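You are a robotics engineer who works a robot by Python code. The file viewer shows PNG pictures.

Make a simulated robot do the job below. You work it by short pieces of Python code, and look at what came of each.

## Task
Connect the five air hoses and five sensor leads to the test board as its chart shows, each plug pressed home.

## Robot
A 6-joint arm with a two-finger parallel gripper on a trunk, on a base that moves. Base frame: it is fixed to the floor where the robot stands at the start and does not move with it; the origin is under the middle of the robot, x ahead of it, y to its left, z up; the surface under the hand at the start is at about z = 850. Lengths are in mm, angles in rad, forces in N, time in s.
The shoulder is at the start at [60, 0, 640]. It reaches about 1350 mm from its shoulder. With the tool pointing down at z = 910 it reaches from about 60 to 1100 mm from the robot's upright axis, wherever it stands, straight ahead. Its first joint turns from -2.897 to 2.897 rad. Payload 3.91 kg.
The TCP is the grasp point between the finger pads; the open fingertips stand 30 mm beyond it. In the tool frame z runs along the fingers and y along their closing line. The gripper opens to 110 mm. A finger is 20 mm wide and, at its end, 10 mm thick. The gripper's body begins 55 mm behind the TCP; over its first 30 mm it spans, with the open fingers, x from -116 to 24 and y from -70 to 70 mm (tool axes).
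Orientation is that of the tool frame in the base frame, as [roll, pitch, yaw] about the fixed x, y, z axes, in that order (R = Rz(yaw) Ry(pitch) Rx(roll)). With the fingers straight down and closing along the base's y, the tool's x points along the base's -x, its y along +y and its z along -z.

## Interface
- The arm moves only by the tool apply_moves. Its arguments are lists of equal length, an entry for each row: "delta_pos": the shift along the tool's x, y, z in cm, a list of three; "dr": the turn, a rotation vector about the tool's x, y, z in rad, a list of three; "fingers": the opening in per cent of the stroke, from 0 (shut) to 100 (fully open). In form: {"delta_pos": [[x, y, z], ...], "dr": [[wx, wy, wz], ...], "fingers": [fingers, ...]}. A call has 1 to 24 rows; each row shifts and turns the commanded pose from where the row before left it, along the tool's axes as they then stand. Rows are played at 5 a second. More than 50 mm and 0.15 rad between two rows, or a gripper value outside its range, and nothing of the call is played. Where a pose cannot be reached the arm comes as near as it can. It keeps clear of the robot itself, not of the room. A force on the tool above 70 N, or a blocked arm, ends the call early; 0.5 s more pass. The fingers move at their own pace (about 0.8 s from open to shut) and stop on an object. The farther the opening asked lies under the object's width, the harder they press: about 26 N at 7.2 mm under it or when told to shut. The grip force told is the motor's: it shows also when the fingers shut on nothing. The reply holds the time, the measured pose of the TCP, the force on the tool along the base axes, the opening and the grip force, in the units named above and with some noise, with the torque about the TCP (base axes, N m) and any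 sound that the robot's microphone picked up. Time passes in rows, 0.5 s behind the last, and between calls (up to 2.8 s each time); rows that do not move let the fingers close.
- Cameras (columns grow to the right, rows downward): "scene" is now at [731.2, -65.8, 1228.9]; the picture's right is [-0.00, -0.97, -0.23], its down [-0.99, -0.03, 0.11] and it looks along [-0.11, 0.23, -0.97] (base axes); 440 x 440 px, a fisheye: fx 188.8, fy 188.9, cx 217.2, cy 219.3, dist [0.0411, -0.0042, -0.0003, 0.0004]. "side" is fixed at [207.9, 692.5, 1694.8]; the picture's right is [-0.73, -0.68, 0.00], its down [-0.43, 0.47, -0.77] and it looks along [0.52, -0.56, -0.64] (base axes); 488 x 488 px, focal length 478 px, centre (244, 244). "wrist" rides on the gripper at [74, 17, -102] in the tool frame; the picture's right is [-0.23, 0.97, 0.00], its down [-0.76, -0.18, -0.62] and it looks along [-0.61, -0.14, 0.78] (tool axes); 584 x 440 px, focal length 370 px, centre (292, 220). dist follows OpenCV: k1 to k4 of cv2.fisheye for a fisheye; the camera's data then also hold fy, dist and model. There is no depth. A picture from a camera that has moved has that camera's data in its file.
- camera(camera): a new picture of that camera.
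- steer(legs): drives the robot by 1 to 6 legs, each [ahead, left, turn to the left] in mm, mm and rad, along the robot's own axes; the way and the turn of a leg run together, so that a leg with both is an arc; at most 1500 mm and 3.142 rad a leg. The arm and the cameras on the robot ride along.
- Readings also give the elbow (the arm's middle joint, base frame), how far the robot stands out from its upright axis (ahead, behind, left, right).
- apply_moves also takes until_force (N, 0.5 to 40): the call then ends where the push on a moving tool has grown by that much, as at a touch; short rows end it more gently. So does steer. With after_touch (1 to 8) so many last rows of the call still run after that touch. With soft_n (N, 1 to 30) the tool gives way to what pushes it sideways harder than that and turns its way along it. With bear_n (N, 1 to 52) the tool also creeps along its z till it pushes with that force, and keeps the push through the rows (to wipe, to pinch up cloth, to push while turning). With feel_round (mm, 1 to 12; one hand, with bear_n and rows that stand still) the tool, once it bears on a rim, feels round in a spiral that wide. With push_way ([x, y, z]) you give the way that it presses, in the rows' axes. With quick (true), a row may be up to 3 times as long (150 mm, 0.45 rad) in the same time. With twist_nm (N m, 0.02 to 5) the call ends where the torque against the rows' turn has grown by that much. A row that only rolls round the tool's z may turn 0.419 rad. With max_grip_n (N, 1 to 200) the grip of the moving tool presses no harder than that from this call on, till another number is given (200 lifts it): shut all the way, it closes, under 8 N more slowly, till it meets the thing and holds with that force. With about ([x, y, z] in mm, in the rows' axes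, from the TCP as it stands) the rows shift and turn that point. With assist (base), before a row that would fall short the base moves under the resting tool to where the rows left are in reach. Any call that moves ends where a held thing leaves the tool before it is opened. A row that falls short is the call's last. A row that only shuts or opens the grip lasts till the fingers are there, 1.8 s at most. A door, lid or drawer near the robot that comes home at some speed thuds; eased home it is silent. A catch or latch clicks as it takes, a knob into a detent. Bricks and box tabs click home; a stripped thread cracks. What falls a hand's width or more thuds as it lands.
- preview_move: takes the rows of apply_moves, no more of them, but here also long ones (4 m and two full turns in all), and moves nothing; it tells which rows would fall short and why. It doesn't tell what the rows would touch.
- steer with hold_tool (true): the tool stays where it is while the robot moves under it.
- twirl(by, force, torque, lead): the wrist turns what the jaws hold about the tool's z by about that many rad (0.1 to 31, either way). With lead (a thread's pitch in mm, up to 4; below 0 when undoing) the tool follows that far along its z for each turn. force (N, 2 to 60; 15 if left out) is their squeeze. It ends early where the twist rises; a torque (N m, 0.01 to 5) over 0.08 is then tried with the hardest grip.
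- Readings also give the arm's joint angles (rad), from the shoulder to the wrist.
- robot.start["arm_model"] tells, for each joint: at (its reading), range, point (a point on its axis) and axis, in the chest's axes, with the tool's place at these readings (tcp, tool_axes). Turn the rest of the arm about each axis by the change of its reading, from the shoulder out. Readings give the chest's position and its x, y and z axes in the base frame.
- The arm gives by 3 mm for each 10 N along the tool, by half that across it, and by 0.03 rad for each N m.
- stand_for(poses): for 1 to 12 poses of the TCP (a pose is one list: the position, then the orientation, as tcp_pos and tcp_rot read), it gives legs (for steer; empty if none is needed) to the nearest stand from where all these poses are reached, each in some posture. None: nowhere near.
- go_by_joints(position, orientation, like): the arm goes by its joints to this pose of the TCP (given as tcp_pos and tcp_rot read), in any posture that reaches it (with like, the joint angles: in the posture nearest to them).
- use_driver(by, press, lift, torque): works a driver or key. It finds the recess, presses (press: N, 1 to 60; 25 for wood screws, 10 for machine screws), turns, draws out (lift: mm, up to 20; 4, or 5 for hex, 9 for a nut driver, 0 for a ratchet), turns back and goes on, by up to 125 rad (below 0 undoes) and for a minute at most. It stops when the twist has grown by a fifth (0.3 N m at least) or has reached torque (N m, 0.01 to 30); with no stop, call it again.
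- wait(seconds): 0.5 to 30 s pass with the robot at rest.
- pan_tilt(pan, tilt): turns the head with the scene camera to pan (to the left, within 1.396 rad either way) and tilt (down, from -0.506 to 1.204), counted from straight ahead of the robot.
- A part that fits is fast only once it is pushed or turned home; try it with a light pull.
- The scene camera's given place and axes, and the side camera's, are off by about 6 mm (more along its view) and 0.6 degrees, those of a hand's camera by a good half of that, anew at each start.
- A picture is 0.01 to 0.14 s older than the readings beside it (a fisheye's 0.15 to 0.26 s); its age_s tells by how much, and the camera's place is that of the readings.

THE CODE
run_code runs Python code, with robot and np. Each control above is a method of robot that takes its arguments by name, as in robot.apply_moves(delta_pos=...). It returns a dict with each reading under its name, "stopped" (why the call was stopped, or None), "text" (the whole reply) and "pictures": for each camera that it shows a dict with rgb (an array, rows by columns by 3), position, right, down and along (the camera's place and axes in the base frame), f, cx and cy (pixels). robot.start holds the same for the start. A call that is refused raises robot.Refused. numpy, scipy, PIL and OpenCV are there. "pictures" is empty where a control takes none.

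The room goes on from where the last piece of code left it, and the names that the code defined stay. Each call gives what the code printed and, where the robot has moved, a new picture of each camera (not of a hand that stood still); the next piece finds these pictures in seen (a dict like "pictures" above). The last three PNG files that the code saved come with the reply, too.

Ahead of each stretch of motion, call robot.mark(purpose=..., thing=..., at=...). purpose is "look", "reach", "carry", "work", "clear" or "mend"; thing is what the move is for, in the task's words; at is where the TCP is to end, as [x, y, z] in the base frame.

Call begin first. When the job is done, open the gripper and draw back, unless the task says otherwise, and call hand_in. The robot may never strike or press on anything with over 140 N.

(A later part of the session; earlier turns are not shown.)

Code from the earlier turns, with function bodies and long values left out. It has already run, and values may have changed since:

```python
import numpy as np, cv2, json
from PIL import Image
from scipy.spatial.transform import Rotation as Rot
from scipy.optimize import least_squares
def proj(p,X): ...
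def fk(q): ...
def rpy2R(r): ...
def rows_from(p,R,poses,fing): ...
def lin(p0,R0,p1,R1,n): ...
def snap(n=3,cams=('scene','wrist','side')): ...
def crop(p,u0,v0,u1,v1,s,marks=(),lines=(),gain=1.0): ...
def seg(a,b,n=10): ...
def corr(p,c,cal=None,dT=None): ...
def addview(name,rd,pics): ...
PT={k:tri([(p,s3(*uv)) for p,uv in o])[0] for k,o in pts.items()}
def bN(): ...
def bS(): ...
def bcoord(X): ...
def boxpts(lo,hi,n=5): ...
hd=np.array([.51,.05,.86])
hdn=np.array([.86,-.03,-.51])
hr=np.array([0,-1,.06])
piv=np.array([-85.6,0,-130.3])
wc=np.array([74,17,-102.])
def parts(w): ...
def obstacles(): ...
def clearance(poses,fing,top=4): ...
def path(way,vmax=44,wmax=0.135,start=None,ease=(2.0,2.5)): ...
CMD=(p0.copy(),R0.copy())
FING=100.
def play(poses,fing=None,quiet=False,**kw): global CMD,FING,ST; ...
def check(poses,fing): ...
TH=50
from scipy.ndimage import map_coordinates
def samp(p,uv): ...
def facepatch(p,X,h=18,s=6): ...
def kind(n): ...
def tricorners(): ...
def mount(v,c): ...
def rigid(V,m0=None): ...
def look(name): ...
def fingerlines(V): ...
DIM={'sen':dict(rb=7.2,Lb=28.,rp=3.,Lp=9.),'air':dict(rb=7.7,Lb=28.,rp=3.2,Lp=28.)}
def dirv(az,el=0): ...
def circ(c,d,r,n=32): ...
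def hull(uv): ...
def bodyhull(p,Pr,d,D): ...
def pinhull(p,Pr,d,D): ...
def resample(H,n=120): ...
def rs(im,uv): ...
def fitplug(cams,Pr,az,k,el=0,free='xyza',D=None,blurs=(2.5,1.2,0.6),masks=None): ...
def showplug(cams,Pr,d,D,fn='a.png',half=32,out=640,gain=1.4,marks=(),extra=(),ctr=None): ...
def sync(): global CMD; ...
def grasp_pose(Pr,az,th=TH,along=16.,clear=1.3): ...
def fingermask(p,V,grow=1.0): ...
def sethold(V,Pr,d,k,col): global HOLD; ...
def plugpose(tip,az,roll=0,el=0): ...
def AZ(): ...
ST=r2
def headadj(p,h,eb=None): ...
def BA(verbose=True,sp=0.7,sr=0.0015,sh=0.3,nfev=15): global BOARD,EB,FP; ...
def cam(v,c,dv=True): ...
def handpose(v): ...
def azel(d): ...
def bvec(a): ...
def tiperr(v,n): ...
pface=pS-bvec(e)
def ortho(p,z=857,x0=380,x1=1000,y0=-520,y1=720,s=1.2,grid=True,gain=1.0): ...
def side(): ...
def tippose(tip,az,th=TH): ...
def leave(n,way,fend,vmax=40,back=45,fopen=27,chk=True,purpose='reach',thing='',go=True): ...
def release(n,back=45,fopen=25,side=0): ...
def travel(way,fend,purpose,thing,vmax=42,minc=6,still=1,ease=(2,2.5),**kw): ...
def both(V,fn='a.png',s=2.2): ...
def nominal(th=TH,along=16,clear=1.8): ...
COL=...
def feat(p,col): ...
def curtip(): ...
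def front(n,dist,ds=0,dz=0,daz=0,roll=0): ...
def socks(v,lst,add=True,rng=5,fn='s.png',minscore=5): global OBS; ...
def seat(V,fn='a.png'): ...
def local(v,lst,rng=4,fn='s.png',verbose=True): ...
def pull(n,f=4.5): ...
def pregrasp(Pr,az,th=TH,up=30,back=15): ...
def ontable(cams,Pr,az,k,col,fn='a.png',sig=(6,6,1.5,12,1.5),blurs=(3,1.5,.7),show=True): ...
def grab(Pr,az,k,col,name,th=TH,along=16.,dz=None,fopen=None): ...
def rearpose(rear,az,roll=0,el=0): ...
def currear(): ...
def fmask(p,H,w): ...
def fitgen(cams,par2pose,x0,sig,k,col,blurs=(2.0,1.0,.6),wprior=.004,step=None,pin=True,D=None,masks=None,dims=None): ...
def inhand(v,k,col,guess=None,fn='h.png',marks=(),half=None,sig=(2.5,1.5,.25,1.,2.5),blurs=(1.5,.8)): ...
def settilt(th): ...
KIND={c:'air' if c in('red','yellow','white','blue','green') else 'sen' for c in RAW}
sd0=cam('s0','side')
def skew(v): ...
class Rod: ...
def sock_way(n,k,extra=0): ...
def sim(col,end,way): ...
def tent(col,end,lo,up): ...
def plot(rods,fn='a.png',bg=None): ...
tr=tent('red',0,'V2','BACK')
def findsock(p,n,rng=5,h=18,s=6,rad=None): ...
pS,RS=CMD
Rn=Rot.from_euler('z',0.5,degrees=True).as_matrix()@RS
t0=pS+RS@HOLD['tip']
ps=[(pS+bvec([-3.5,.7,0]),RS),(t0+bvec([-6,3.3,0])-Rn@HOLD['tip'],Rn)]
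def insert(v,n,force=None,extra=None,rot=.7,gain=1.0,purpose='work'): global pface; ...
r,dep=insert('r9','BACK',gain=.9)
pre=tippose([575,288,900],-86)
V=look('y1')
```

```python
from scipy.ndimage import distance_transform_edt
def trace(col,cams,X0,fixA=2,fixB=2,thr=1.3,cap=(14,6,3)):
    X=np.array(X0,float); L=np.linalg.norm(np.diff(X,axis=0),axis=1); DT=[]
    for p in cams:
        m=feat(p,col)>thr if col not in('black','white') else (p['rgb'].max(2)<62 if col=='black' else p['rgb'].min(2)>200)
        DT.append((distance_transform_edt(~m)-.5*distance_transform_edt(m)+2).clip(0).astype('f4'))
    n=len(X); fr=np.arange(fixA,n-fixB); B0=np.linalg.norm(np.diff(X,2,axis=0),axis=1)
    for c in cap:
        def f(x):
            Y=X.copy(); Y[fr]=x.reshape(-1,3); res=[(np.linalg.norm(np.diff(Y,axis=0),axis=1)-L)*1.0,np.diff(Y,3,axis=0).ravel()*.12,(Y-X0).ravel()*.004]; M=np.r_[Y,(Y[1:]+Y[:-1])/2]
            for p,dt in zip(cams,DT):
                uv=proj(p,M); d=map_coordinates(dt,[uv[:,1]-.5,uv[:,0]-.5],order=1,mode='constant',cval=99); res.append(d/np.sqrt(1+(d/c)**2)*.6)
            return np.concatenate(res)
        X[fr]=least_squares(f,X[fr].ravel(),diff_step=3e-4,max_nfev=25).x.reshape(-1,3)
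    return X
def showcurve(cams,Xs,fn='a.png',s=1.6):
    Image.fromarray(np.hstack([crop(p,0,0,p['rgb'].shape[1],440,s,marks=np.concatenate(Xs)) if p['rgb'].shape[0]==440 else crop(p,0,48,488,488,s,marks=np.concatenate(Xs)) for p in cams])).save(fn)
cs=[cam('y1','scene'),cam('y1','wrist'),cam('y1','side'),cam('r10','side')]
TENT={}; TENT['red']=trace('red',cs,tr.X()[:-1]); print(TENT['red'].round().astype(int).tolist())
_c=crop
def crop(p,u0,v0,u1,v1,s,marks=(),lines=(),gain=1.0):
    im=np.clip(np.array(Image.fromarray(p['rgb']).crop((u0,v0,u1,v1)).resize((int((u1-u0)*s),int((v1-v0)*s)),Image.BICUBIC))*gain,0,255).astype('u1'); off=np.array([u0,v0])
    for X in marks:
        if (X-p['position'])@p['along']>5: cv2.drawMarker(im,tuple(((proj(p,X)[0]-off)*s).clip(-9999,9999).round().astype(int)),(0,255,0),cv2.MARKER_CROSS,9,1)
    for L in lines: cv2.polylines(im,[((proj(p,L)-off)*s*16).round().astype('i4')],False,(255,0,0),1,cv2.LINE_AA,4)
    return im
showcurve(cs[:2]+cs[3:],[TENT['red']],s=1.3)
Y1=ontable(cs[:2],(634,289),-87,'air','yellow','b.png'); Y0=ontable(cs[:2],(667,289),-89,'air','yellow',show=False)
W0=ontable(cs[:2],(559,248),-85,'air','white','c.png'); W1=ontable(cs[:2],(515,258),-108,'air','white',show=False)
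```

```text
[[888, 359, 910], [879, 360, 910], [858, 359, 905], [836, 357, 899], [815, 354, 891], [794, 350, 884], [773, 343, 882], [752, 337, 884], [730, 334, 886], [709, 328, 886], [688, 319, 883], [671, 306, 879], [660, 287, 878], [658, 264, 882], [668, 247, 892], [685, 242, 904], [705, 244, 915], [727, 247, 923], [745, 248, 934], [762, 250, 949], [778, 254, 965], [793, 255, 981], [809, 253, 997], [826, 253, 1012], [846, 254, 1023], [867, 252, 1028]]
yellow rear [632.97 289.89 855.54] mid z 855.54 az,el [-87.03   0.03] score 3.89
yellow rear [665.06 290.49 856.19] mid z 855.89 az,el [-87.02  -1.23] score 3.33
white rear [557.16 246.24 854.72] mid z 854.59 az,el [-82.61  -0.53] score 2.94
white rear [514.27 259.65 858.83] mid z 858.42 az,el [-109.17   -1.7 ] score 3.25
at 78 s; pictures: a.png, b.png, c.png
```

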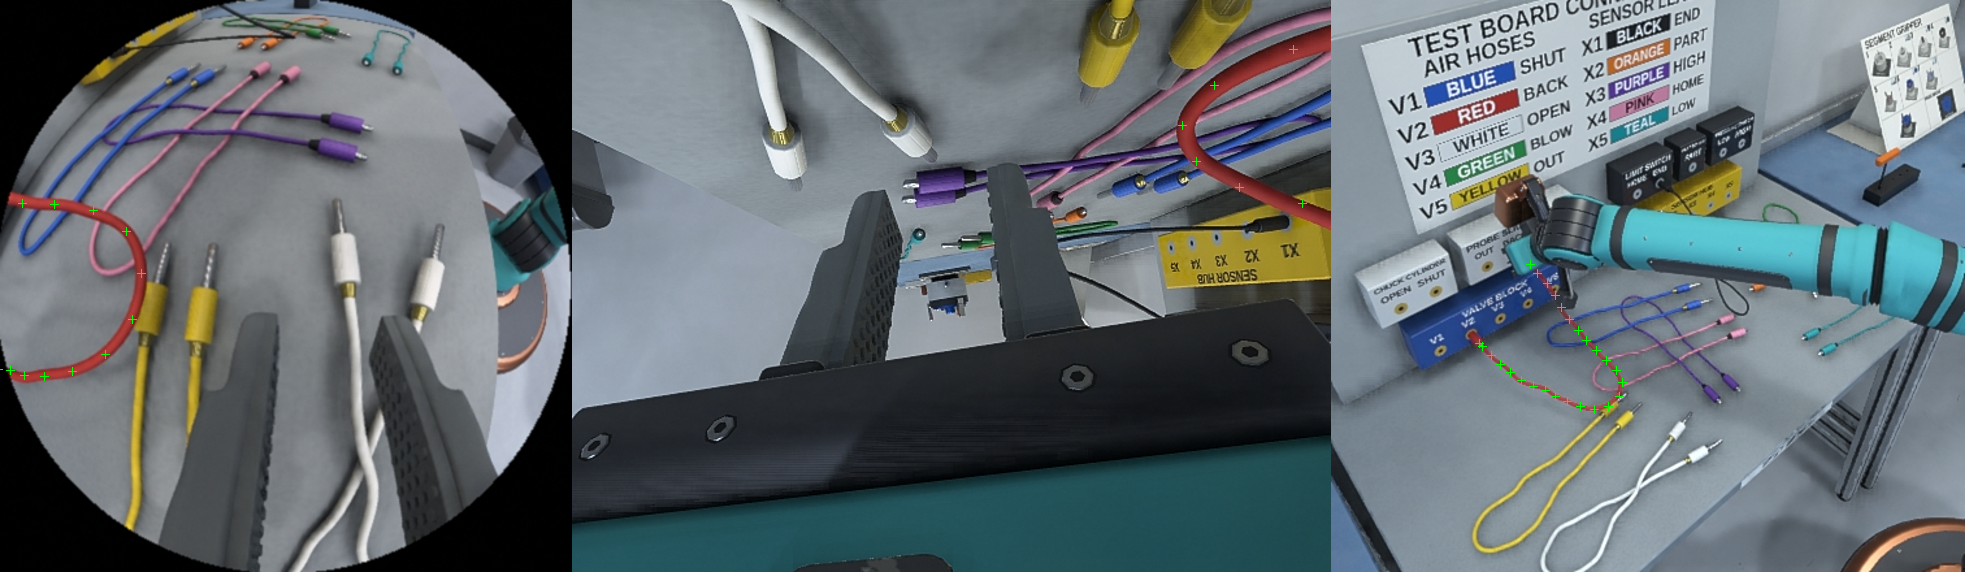

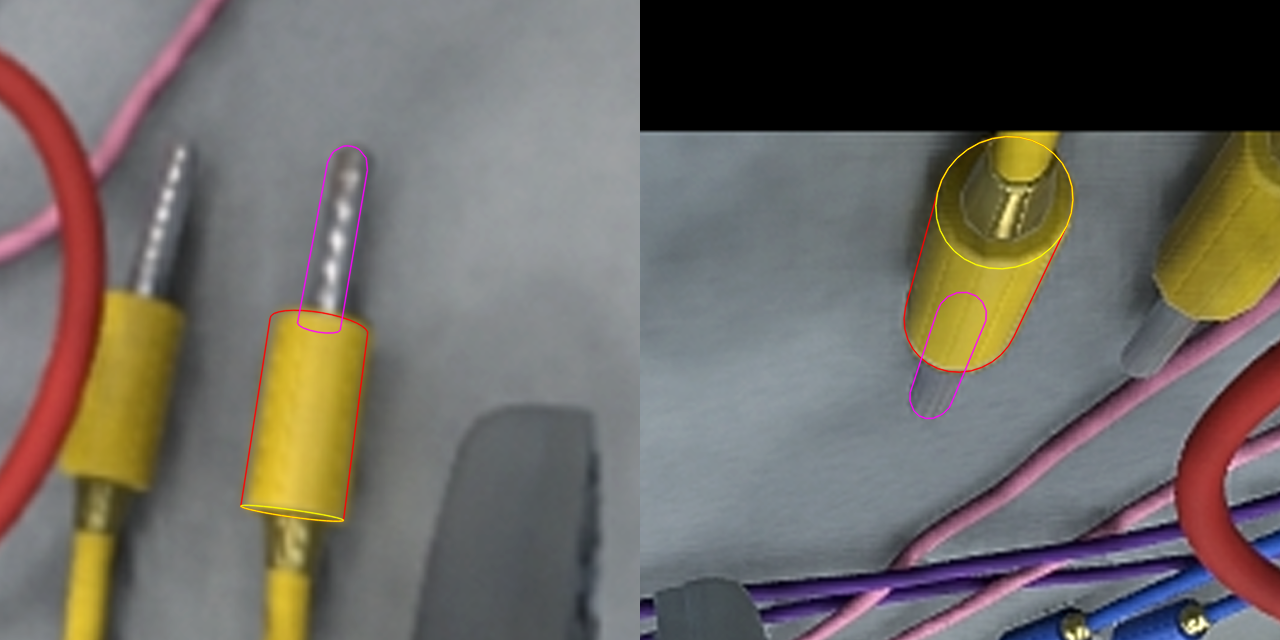

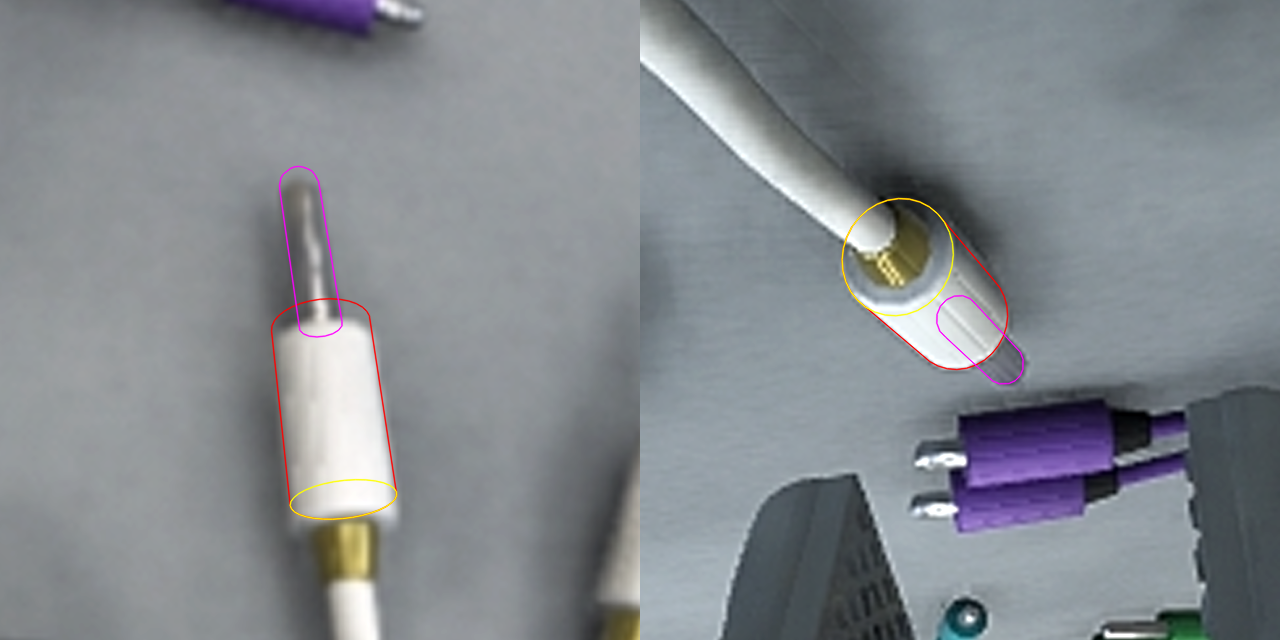

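```python
PAR={'sen':dict(Lg=125,mu=1.1,mp=120),'air':dict(Lg=152,mu=.62,mp=120)}
cands=[[(634,285,900,-87),(640,130,930,-60),(780,150,920,-5)],
[(630,285,905,-87),(600,200,1000,-60),(700,150,1000,-10),(790,195,925,-6)],
[(630,285,905,-87),(580,230,1120,-50),(600,100,1150,0),(720,140,1000,0),(795,198,920,-6)],
[(630,285,905,-87),(590,240,930,-40),(690,170,930,-6)],
[(630,285,905,-87),(600,150,960,-80),(680,60,960,-20),(780,170,920,10)],
[(630,285,905,-87),(560,200,1180,-70),(560,20,1200,-20),(640,60,1020,10),(790,195,925,-4)]]
rods=[sim('yellow',1,w+sock_way('V5','air')) for w in cands]
ims=[]
def plotm(rods,fn='a.png',x0=420,x1=960,y0=-150,y1=600,s=.85,extra=()):
    bg=ortho(sd0,x0=x0,x1=x1,y0=y0,y1=y1,s=s,gain=.6); ims=[]
    for i,r_ in enumerate(rods):
        im=bg.copy()
        for col,X in list(TENT.items())+list(extra)+[(r_.col,r_.X())]:
            q=np.c_[(y1-X[:,1])*s,(x1-X[:,0])*s].astype('i4'); c=dict(COL,black=(0,0,0),white=(255,255,255))[col]
            for a,b,z in zip(q[:-1],q[1:],X[1:,2]): cv2.line(im,tuple(a),tuple(b),c,2 if z<862 else 4 if z<900 else 7,cv2.LINE_AA)
        cv2.circle(im,tuple(q[-1]),7,(0,255,255),2); cv2.putText(im,str(i),(20,40),0,1,(255,255,255),2); ims.append(im); print(i,r_.col,'loose',r_.loose()[0],round(r_.loose()[1]))
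    while len(ims)%3: ims.append(bg*0)
    Image.fromarray(np.vstack([np.hstack(ims[i:i+3]) for i in range(0,len(ims),3)])).save(fn)
TENT['black']=trace('black',[cam('r2','wrist'),cam('r1','wrist'),cam('y1','scene'),cam('y1','side'),cam('r5','side')],np.array([PT['X1']-a*bN() for a in (27,36)]+[PT['X1']-a*bN()+[0,0,-a*.04] for a in np.arange(58,250,22)]+[PT['X1']-262*bN()+[0,-5,12],PT['X1']-255*bN()+[0,-10,34]]+[PT['END']-a*bN()+[0,0,-80*((a-36)/200)**1.4] for a in np.arange(236,50,-20)]+[PT['END']-a*bN() for a in (36,27)]))
print(TENT['black'].round().astype(int).tolist())
plotm(rods)
```

```text
[[844, -42, 910], [835, -41, 910], [815, -40, 906], [793, -40, 902], [772, -43, 898], [751, -48, 894], [729, -51, 893], [708, -44, 893], [688, -36, 889], [666, -34, 886], [644, -32, 891], [624, -19, 915], [626, -6, 935], [641, 1, 949], [662, 5, 960], [683, 3, 970], [701, -5, 981], [719, -17, 989], [737, -28, 996], [755, -38, 1004], [774, -46, 1012], [793, -53, 1019], [813, -58, 1025], [833, -62, 1030], [842, -63, 1030]]
0 yellow loose [837.43 126.53 853.4 ] -44
1 yellow loose [856.43 256.9  853.39] 8
2 yellow loose [794.13 323.13 853.38] 42
3 yellow loose [825.65 313.44 853.38] 28
4 yellow loose [864.75 195.66 853.39] -11
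5 yellow loose [758.33 339.6  853.38] 55
at 78 s; pictures: a.png
```

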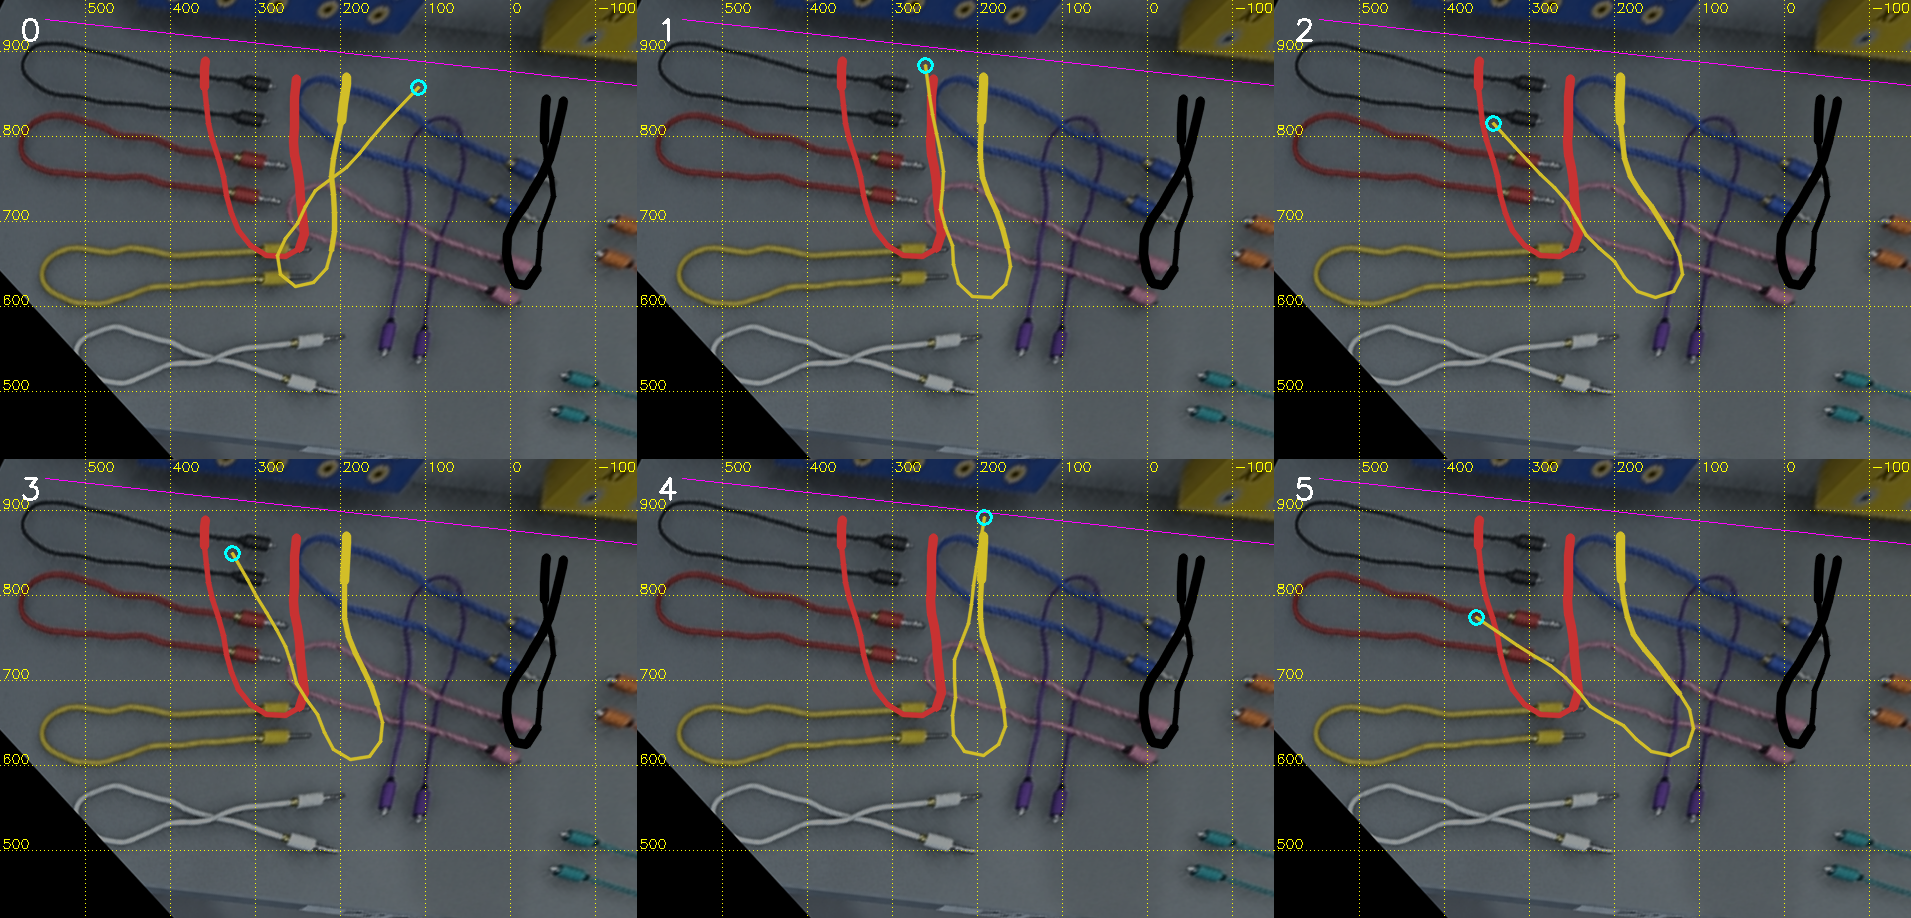

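```python
Y0=(np.array([665.06,290.3,856.0]),-87.0); d0=dirv(Y0[1])
pg,Rg=grasp_pose(Y0[0],Y0[1],TH,15)
travel([(pg-62*d0+[-38,0,30],Rg),(pg-72*d0+[0,0,6],Rg)],22,'reach','yellow air hose, first plug',vmax=28,minc=3,still=2); V=look('y2'); both(V)
cs=[cam('y2','scene'),cam('y2','wrist')]; Y0b=ontable(cs,Y0[0],-87,'air','yellow','b.png')
```

```text
6 rows [(('fing', 'table'), (7.3, 5)), (('wcam', 'table'), (24.6, 5)), (('body', 'table'), (51.2, 5)), (('head', 'table'), (102.0, 5))] every row is in reach
t 79.9 tcp [660.3 369.8 885.9] err [-0.57 -0.37  1.66] [0.03 0.13 0.12] F [0.2, 0.7, 0.0] w 24.2 0.0 | None | ['mean force: [0.51, -0.18, -0.29]', "joints allow a turn about the tool's z of: [0.524, -5.061]"]
yellow rear [665.21 290.7  857.03] mid z 856.91 az,el [-88.36  -0.51] score 3.19
at 80 s; pictures: scene, wrist, side, a.png, b.png
```

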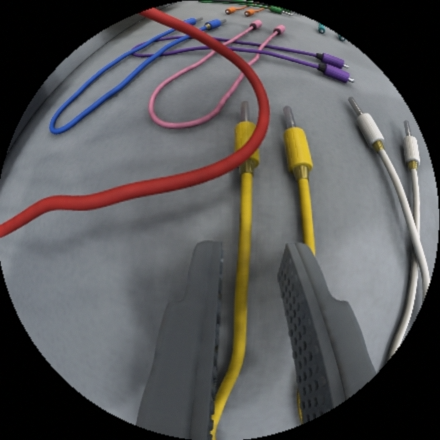

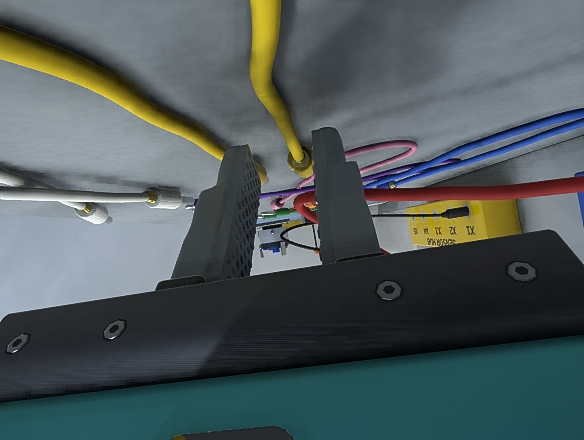

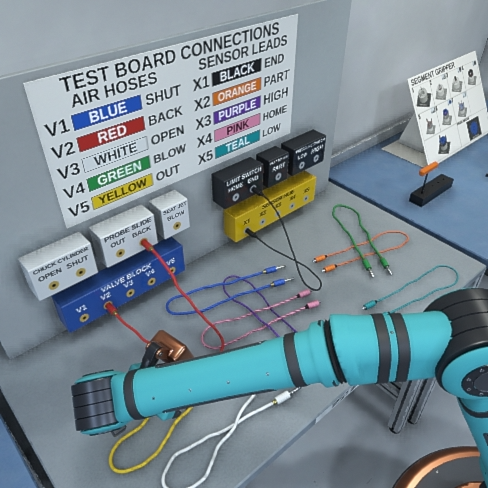

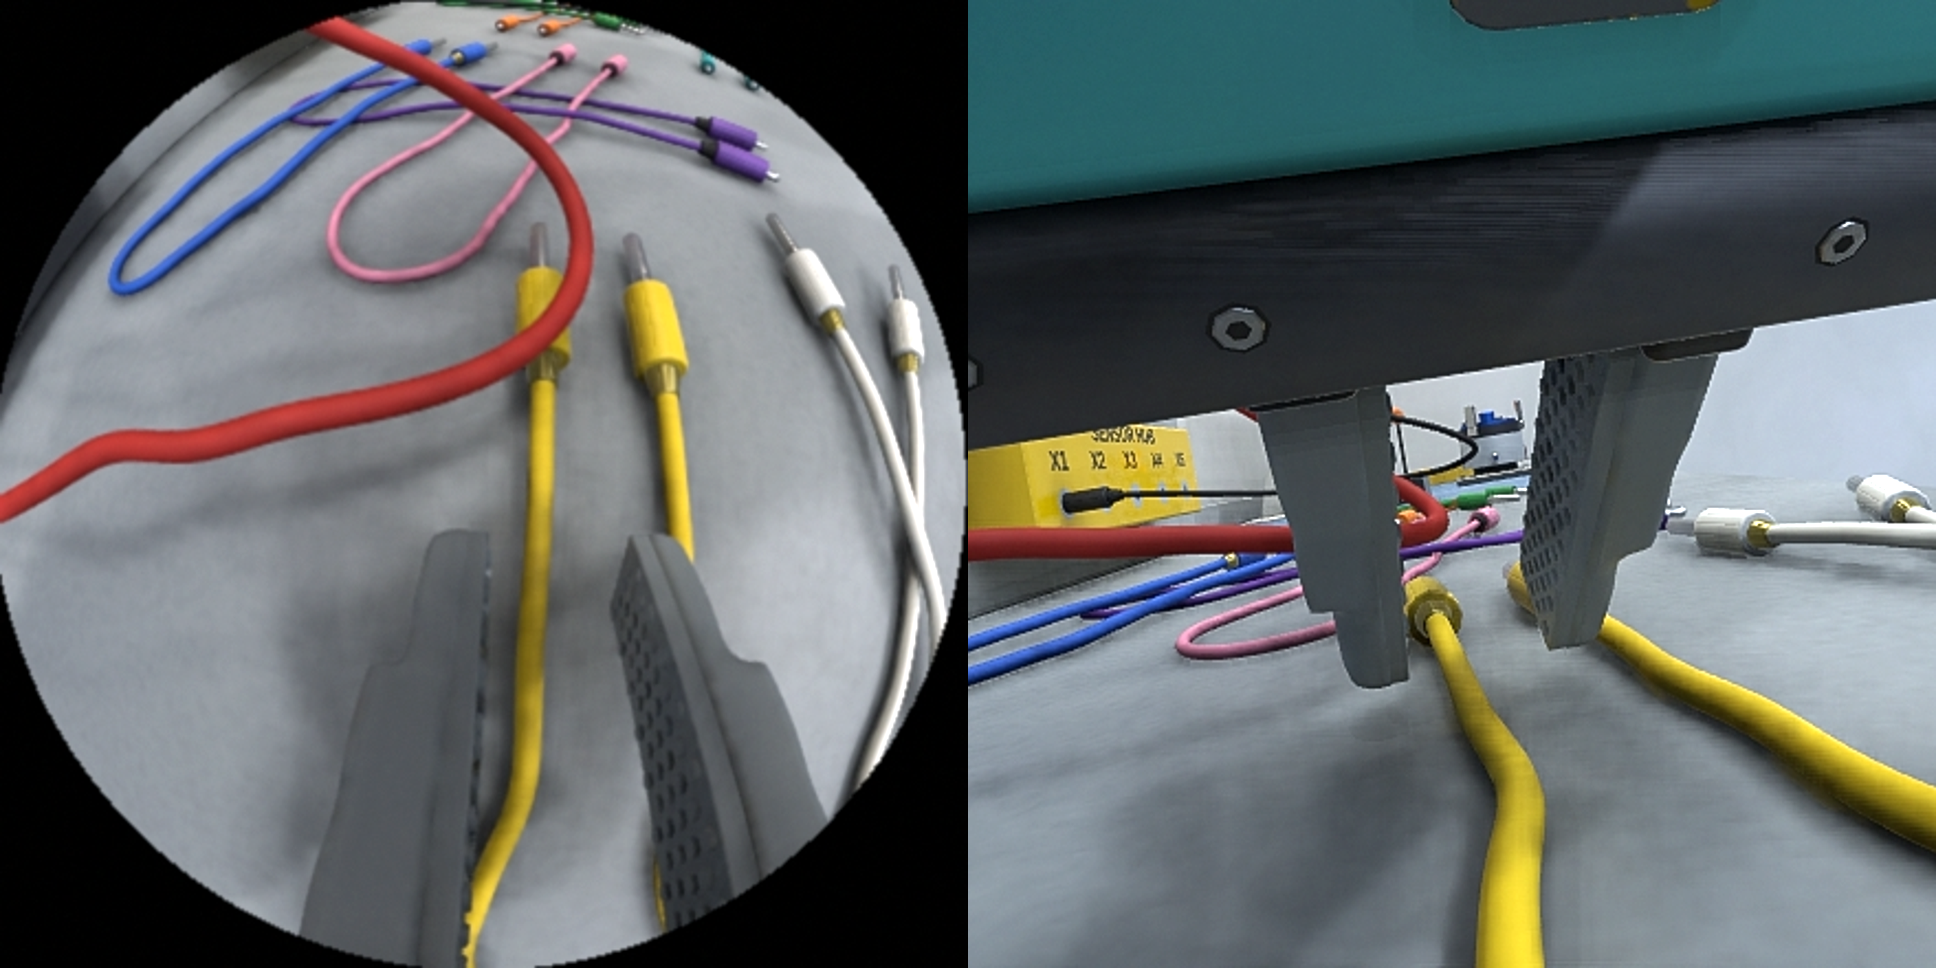

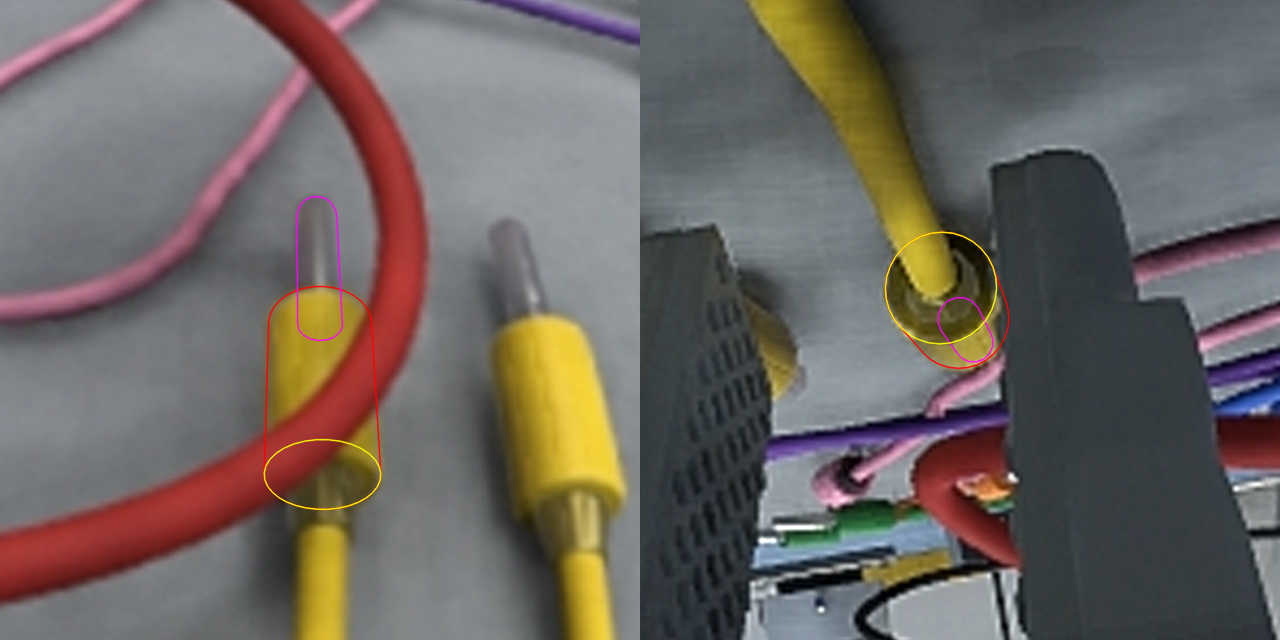

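```python
def sync(fr=1.0):
    global CMD
    pm,Rm=np.array(ST['tcp_pos']),rpy2R(ST['tcp_rot']); CMD=(CMD[0]+fr*(pm-CMD[0]),Rot.from_rotvec(fr*Rot.from_matrix(Rm@CMD[1].T).as_rotvec()).as_matrix()@CMD[1])
pg,Rg=grasp_pose(np.array([665.15,290.6,857]),-87.6,TH,15); sync(.6)
ps=path([(pg-55*d0+[0,0,1.5],Rg),(pg,Rg)],vmax=15)
robot.mark(purpose='reach',thing='yellow air hose, first plug',at=pg.tolist())
play(ps+[ps[-1]]*4,[22]*len(ps)+[0]*4); V=look('y3'); both(V); print(inhand('y3','air','yellow',guess=nominal(TH,15)))
```

```text
t 82.7 tcp [663.1 298.2 876.9] err [-1.72 -0.37 -1.34] [-0.08  0.09  0.25] F [-0.1, -0.1, 1.1] w 13.2 26.4 | None | ['mean force: [0.05, -0.03, -0.18]', "joints allow a turn about the tool's z of: [0.698, -5.236]"]
change fwd,up,side,yaw,pitch [-0.36  1.67  0.02 -0.73  0.69] score 2.15
hold rear [10.62  0.12 18.87] tilt 49.3 yaw -0.7
(array([663.54, 290.56, 856.64]), array([-88.1,   0.8]))
at 83 s; pictures: scene, wrist, side, a.png, h.png
```

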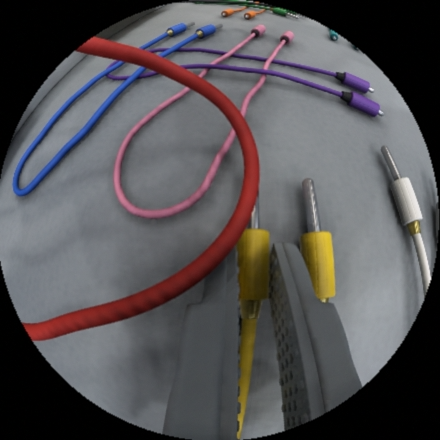

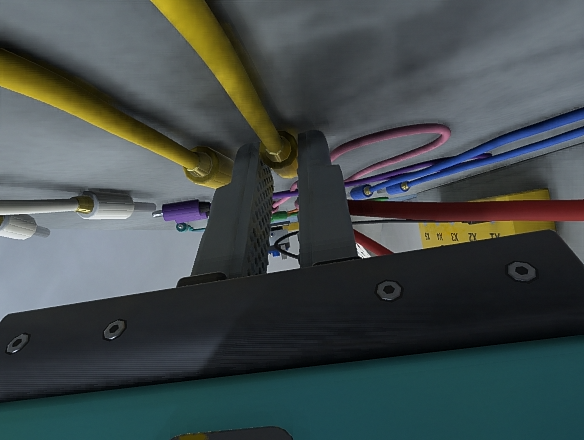

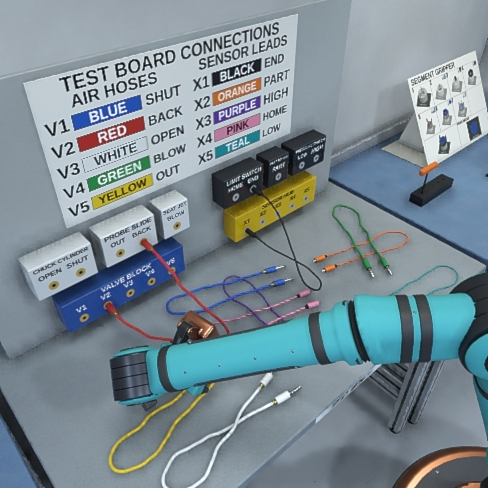

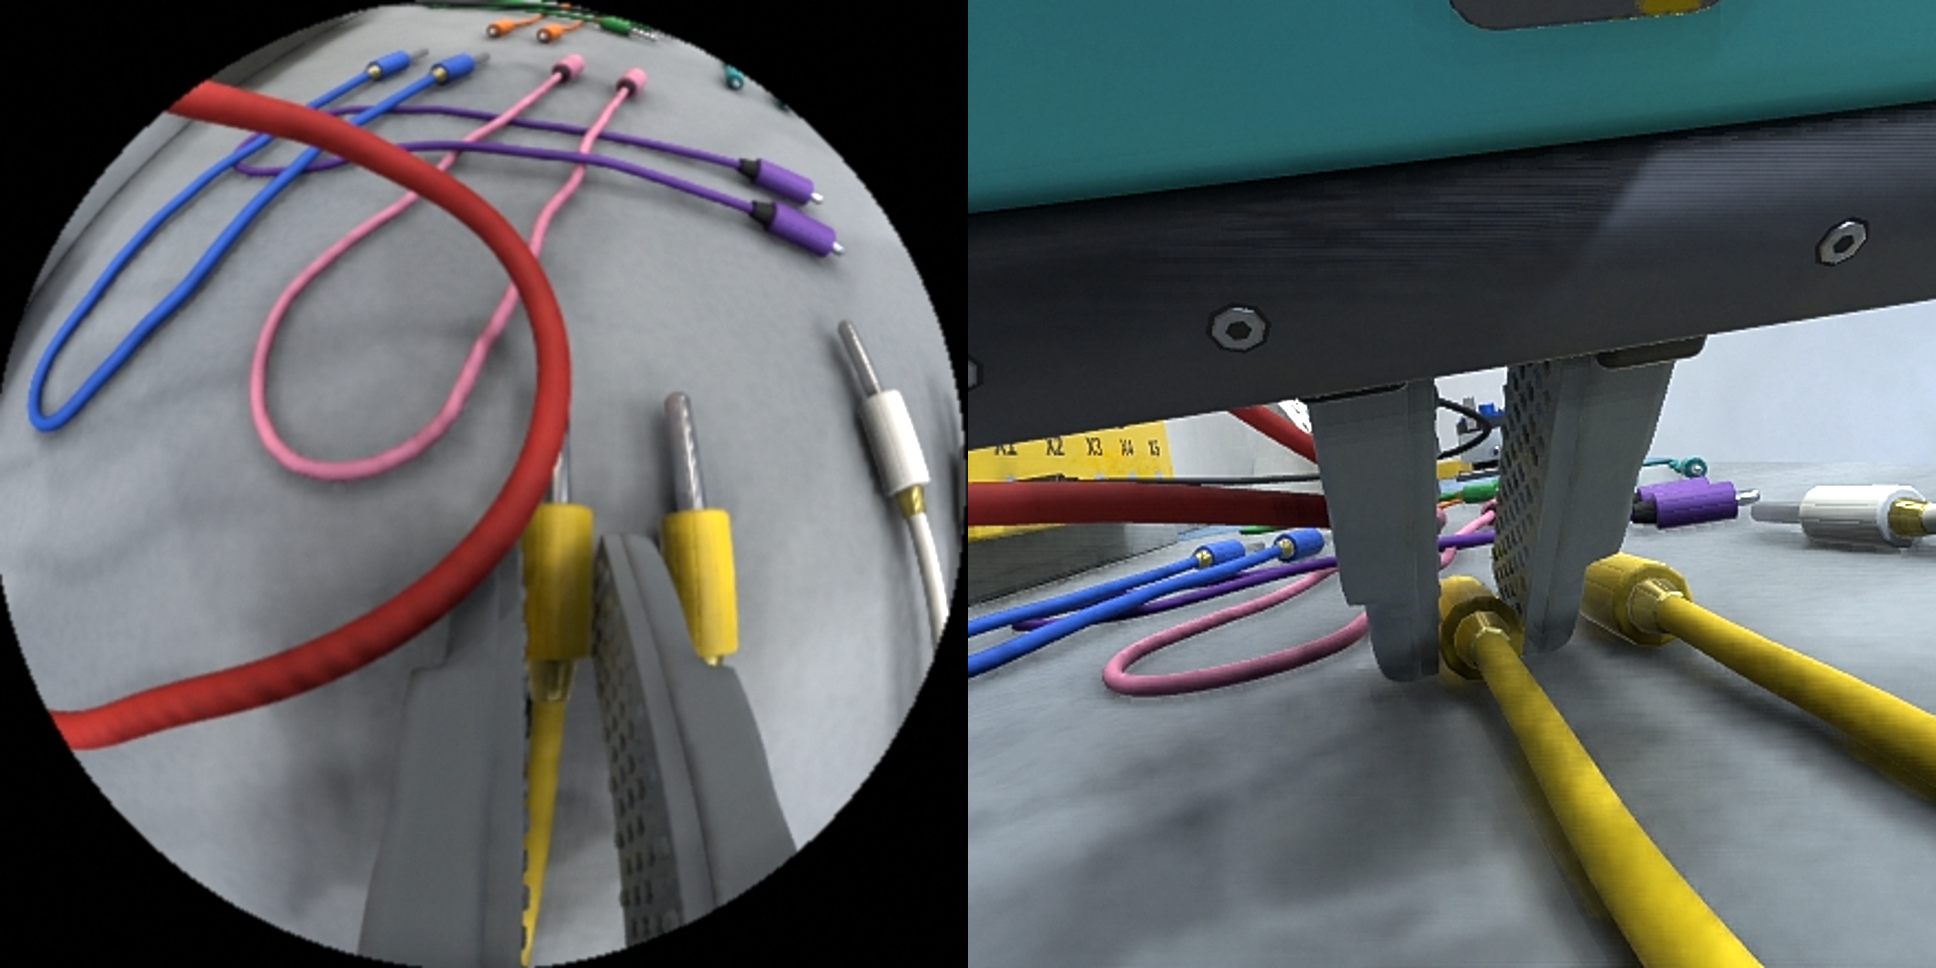

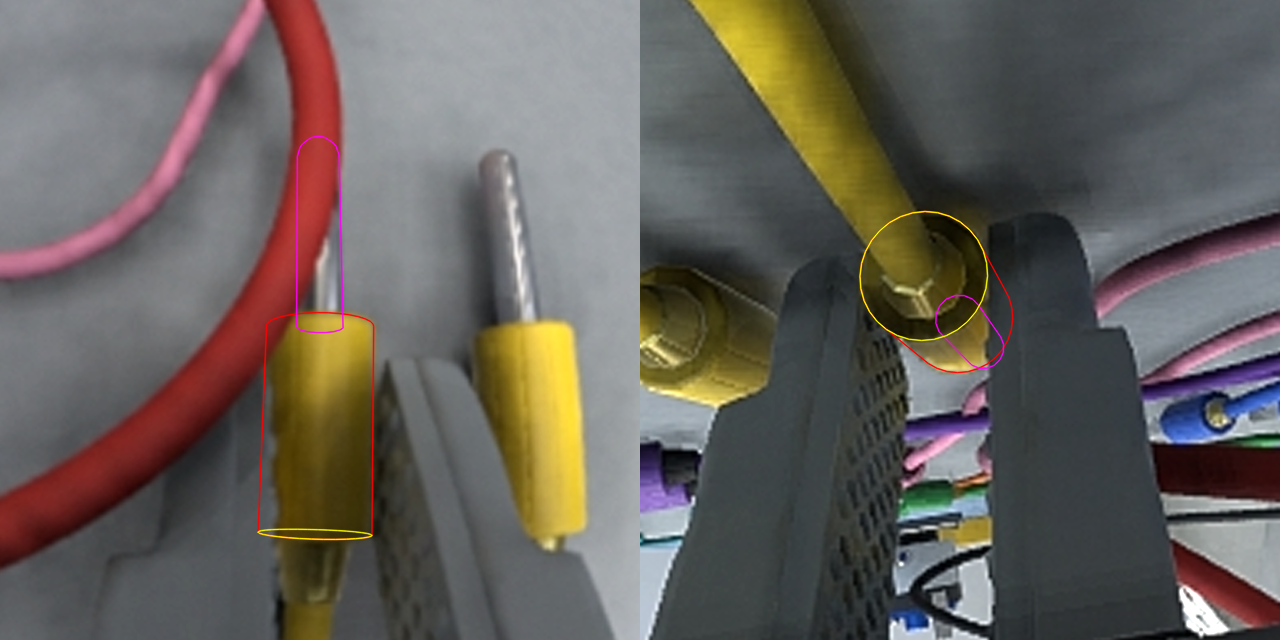

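```python
def boxd(Q,lo,hi):
    q=np.maximum(np.array(lo)-Q,Q-np.array(hi)); return np.linalg.norm(np.maximum(q,0),axis=1)+np.minimum(q.max(1),0)
def dense(X,st=5):
    t=np.r_[0,np.cumsum(np.linalg.norm(np.diff(X,axis=0),axis=1))]; u=np.arange(0,t[-1],st); return np.c_[[np.interp(u,t,X[:,i]) for i in range(3)]].T
def handdist(p,R,X,w=14):
    Q=(X-p)@R; Hq=np.c_[(Q-piv)@hd,-(Q-piv)@hdn,(Q-piv)@hr]; Wq=(Q-wc)@np.array([[-.61,-.14,.78],[-.23,.97,0],[-.76,-.18,-.62]]).T
    d=dict(body=boxd(Q,(-24,-70,-110),(24,70,-55)),fing=boxd(Q,(-10,-w/2-15,-55),(10,w/2+15,30)),head=np.minimum(boxd(Hq,(17,8,-30),(90,40,30)),boxd(Q,(-98,-18,-142),(0,18,-118))),
      wcam=np.minimum(boxd(Wq,(-32,-16,-16),(0,16,16)),boxd(Q,(0,0,-140),(80,25,-115))),wrist=np.minimum(np.linalg.norm(Q-[0,0,-205],axis=1)-62,boxd(Q,(-38,-38,-170),(38,38,-110))))
    if FING==0 and 'HOLD' in globals(): d['plug']=np.linalg.norm(Q[:,None]-np.linspace(HOLD['r'],HOLD['tip'],8)[None],axis=2).min(1)-7
    k=min(d,key=lambda a:d[a].min()); return d[k].min()-3,k
def tentclear(ps,w=14,tents=None):
    for c,X in (tents or TENT).items():
        X=dense(X); o=[handdist(p,R,X,w) for p,R in ps]
        if min(o)[0]<40: print(c,' '.join(f'{a:.0f}{k[0] if k!="wcam" else "c"}' if a<40 else '.' for a,k in o))
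def simway(col,end,ps,n=None,rod=None):
    "run the rod model along planned tool poses, then into socket n"
    s=rod or Rod(col,end,**PAR[KIND[col]]); p,R=CMD; Rrel=R.T@s.R[0]; ps=list(ps)
    if n: ps.append((ps[-1][0]+bN()*((PT[n]-(ps[-1][0]+ps[-1][1]@HOLD['tip']))@bN()+DIM[HOLD['k']]['Lp']),ps[-1][1]))
    s.hist=[]
    for p1,R1 in ps+[ps[-1]]:
        m=int(max(np.linalg.norm(p1-p)/9,np.degrees(Rot.from_matrix(R.T@R1).magnitude())/3.5))+1
        for a,b in lin(p,R,p1,R1,m): s.step(a+b@HOLD['r'],b@Rrel)
        p,R=p1,R1; s.hist.append(s.X())
    return s
def final(n,roll=0,d=(21,15,11,8)): return [front(n,a,roll=roll) for a in d]
c=currear(); rods=[]; PS=[]
for w in ([rearpose([632,292,878],-87),rearpose([605,230,905],-80),rearpose([680,130,925],-45,12),front('V5',70,-12,5,-6,25)],
          [rearpose([632,292,878],-87),rearpose([610,240,930],-75),rearpose([690,160,940],-40,15),front('V5',70,-5,8,-4,25)],
          [rearpose([632,292,878],-87),rearpose([600,200,900],-87),rearpose([660,80,915],-55,10),front('V5',80,-35,4,-10,25)]):
    ps=path(w+[front('V5',28,roll=25)],vmax=36,ease=(2.5,2))+final('V5',25); PS.append(ps); print(len(ps),clearance(ps,12,3)); tentclear(ps); rods.append(simway('yellow',0,ps,'V5'))
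plotm(rods)
```

```text
20 [(('fing', 'table'), (7.8, 0)), (('wcam', 'table'), (25.7, 0)), (('fing', 'valve'), (42.9, 19))]
red -12f 3f 20f 39f . . . . . . . . . 33f 31b 20b 16b 12b 10b 8b
19 [(('fing', 'table'), (7.3, 0)), (('wcam', 'table'), (25.1, 0)), (('fing', 'valve'), (42.9, 18))]
red -12f 4f 23f . . . . . . . . 37f 28f 32b 20b 16b 12b 10b 8b
22 [(('fing', 'table'), (8.2, 0)), (('wcam', 'table'), (26.2, 0)), (('fing', 'valve'), (42.9, 21))]
red -12f 3f 21f . . . . . . . . . . . . . 31b 20b 16b 12b 10b 8b
0 yellow loose [651.61  68.31 853.36] -85
1 yellow loose [677.82  67.88 853.36] -78
2 yellow loose [626.35  58.71 853.36] -91
at 83 s; pictures: a.png
```

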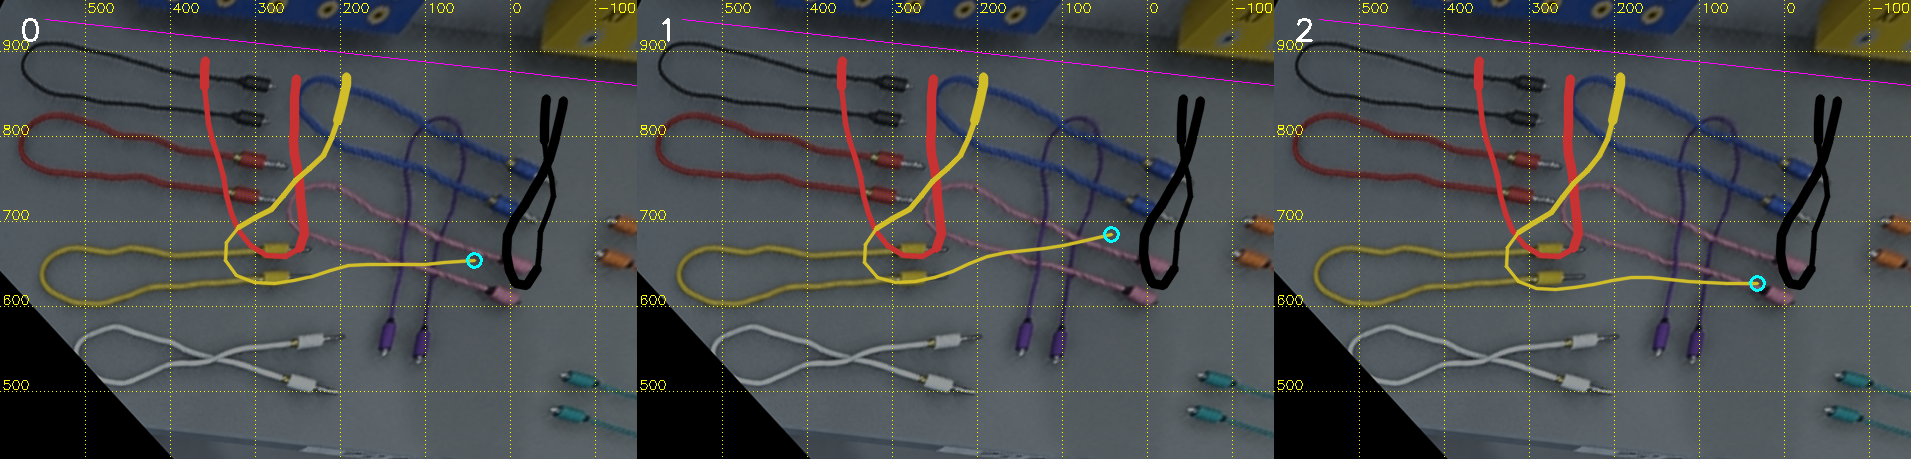

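```python
def carry(way,n,roll=0,vmax=36,go=True,minc=6,d0=28,fin=(21,15,11,8)):
    ps=path(way+[front(n,d0,roll=roll)],vmax=vmax,ease=(2.5,2))+final(n,roll,fin); c=clearance(ps,12,3)
    st=max(1,-(-len(ps)//24)); pv=robot.preview_move(**rows_from(*CMD,ps[::-1][::st][::-1],0))['text']; print(len(ps),'rows',c,pv); tentclear(ps)
    if not go: return ps
    assert 'every row' in pv and c[0][1][0]>=minc
    robot.mark(purpose='carry',thing=f"{HOLD['col']} {'air hose' if HOLD['k']=='air' else 'sensor lead'} to {n}",at=ps[-1][0].tolist())
    return play(ps+[ps[-1]]*1,0)
sync(.5)
carry([rearpose([634,293,880],-87),rearpose([607,230,905],-80),rearpose([680,130,925],-45,12),front('V5',70,-12,5,-6,27)],'V5',27); V=look('y4'); both(V)
```

```text
20 rows [(('fing', 'table'), (8.5, 0)), (('wcam', 'table'), (26.4, 0)), (('fing', 'valve'), (42.9, 19))] every row is in reach
red -12f 2f 19f 38f . . . . . . . . . 34f 32b 22b 18b 14b 12b 10b
t 87.2 tcp [822.7 187.7 928.3] err [-1.45  0.35  0.68] [ 0.    0.27 -0.19] F [-0.9, 0.3, 0.0] w 13.5 25.5 | None | ["joints allow a turn about the tool's z of: [2.618, -3.491]"]
at 87 s; pictures: scene, wrist, side, a.png
```

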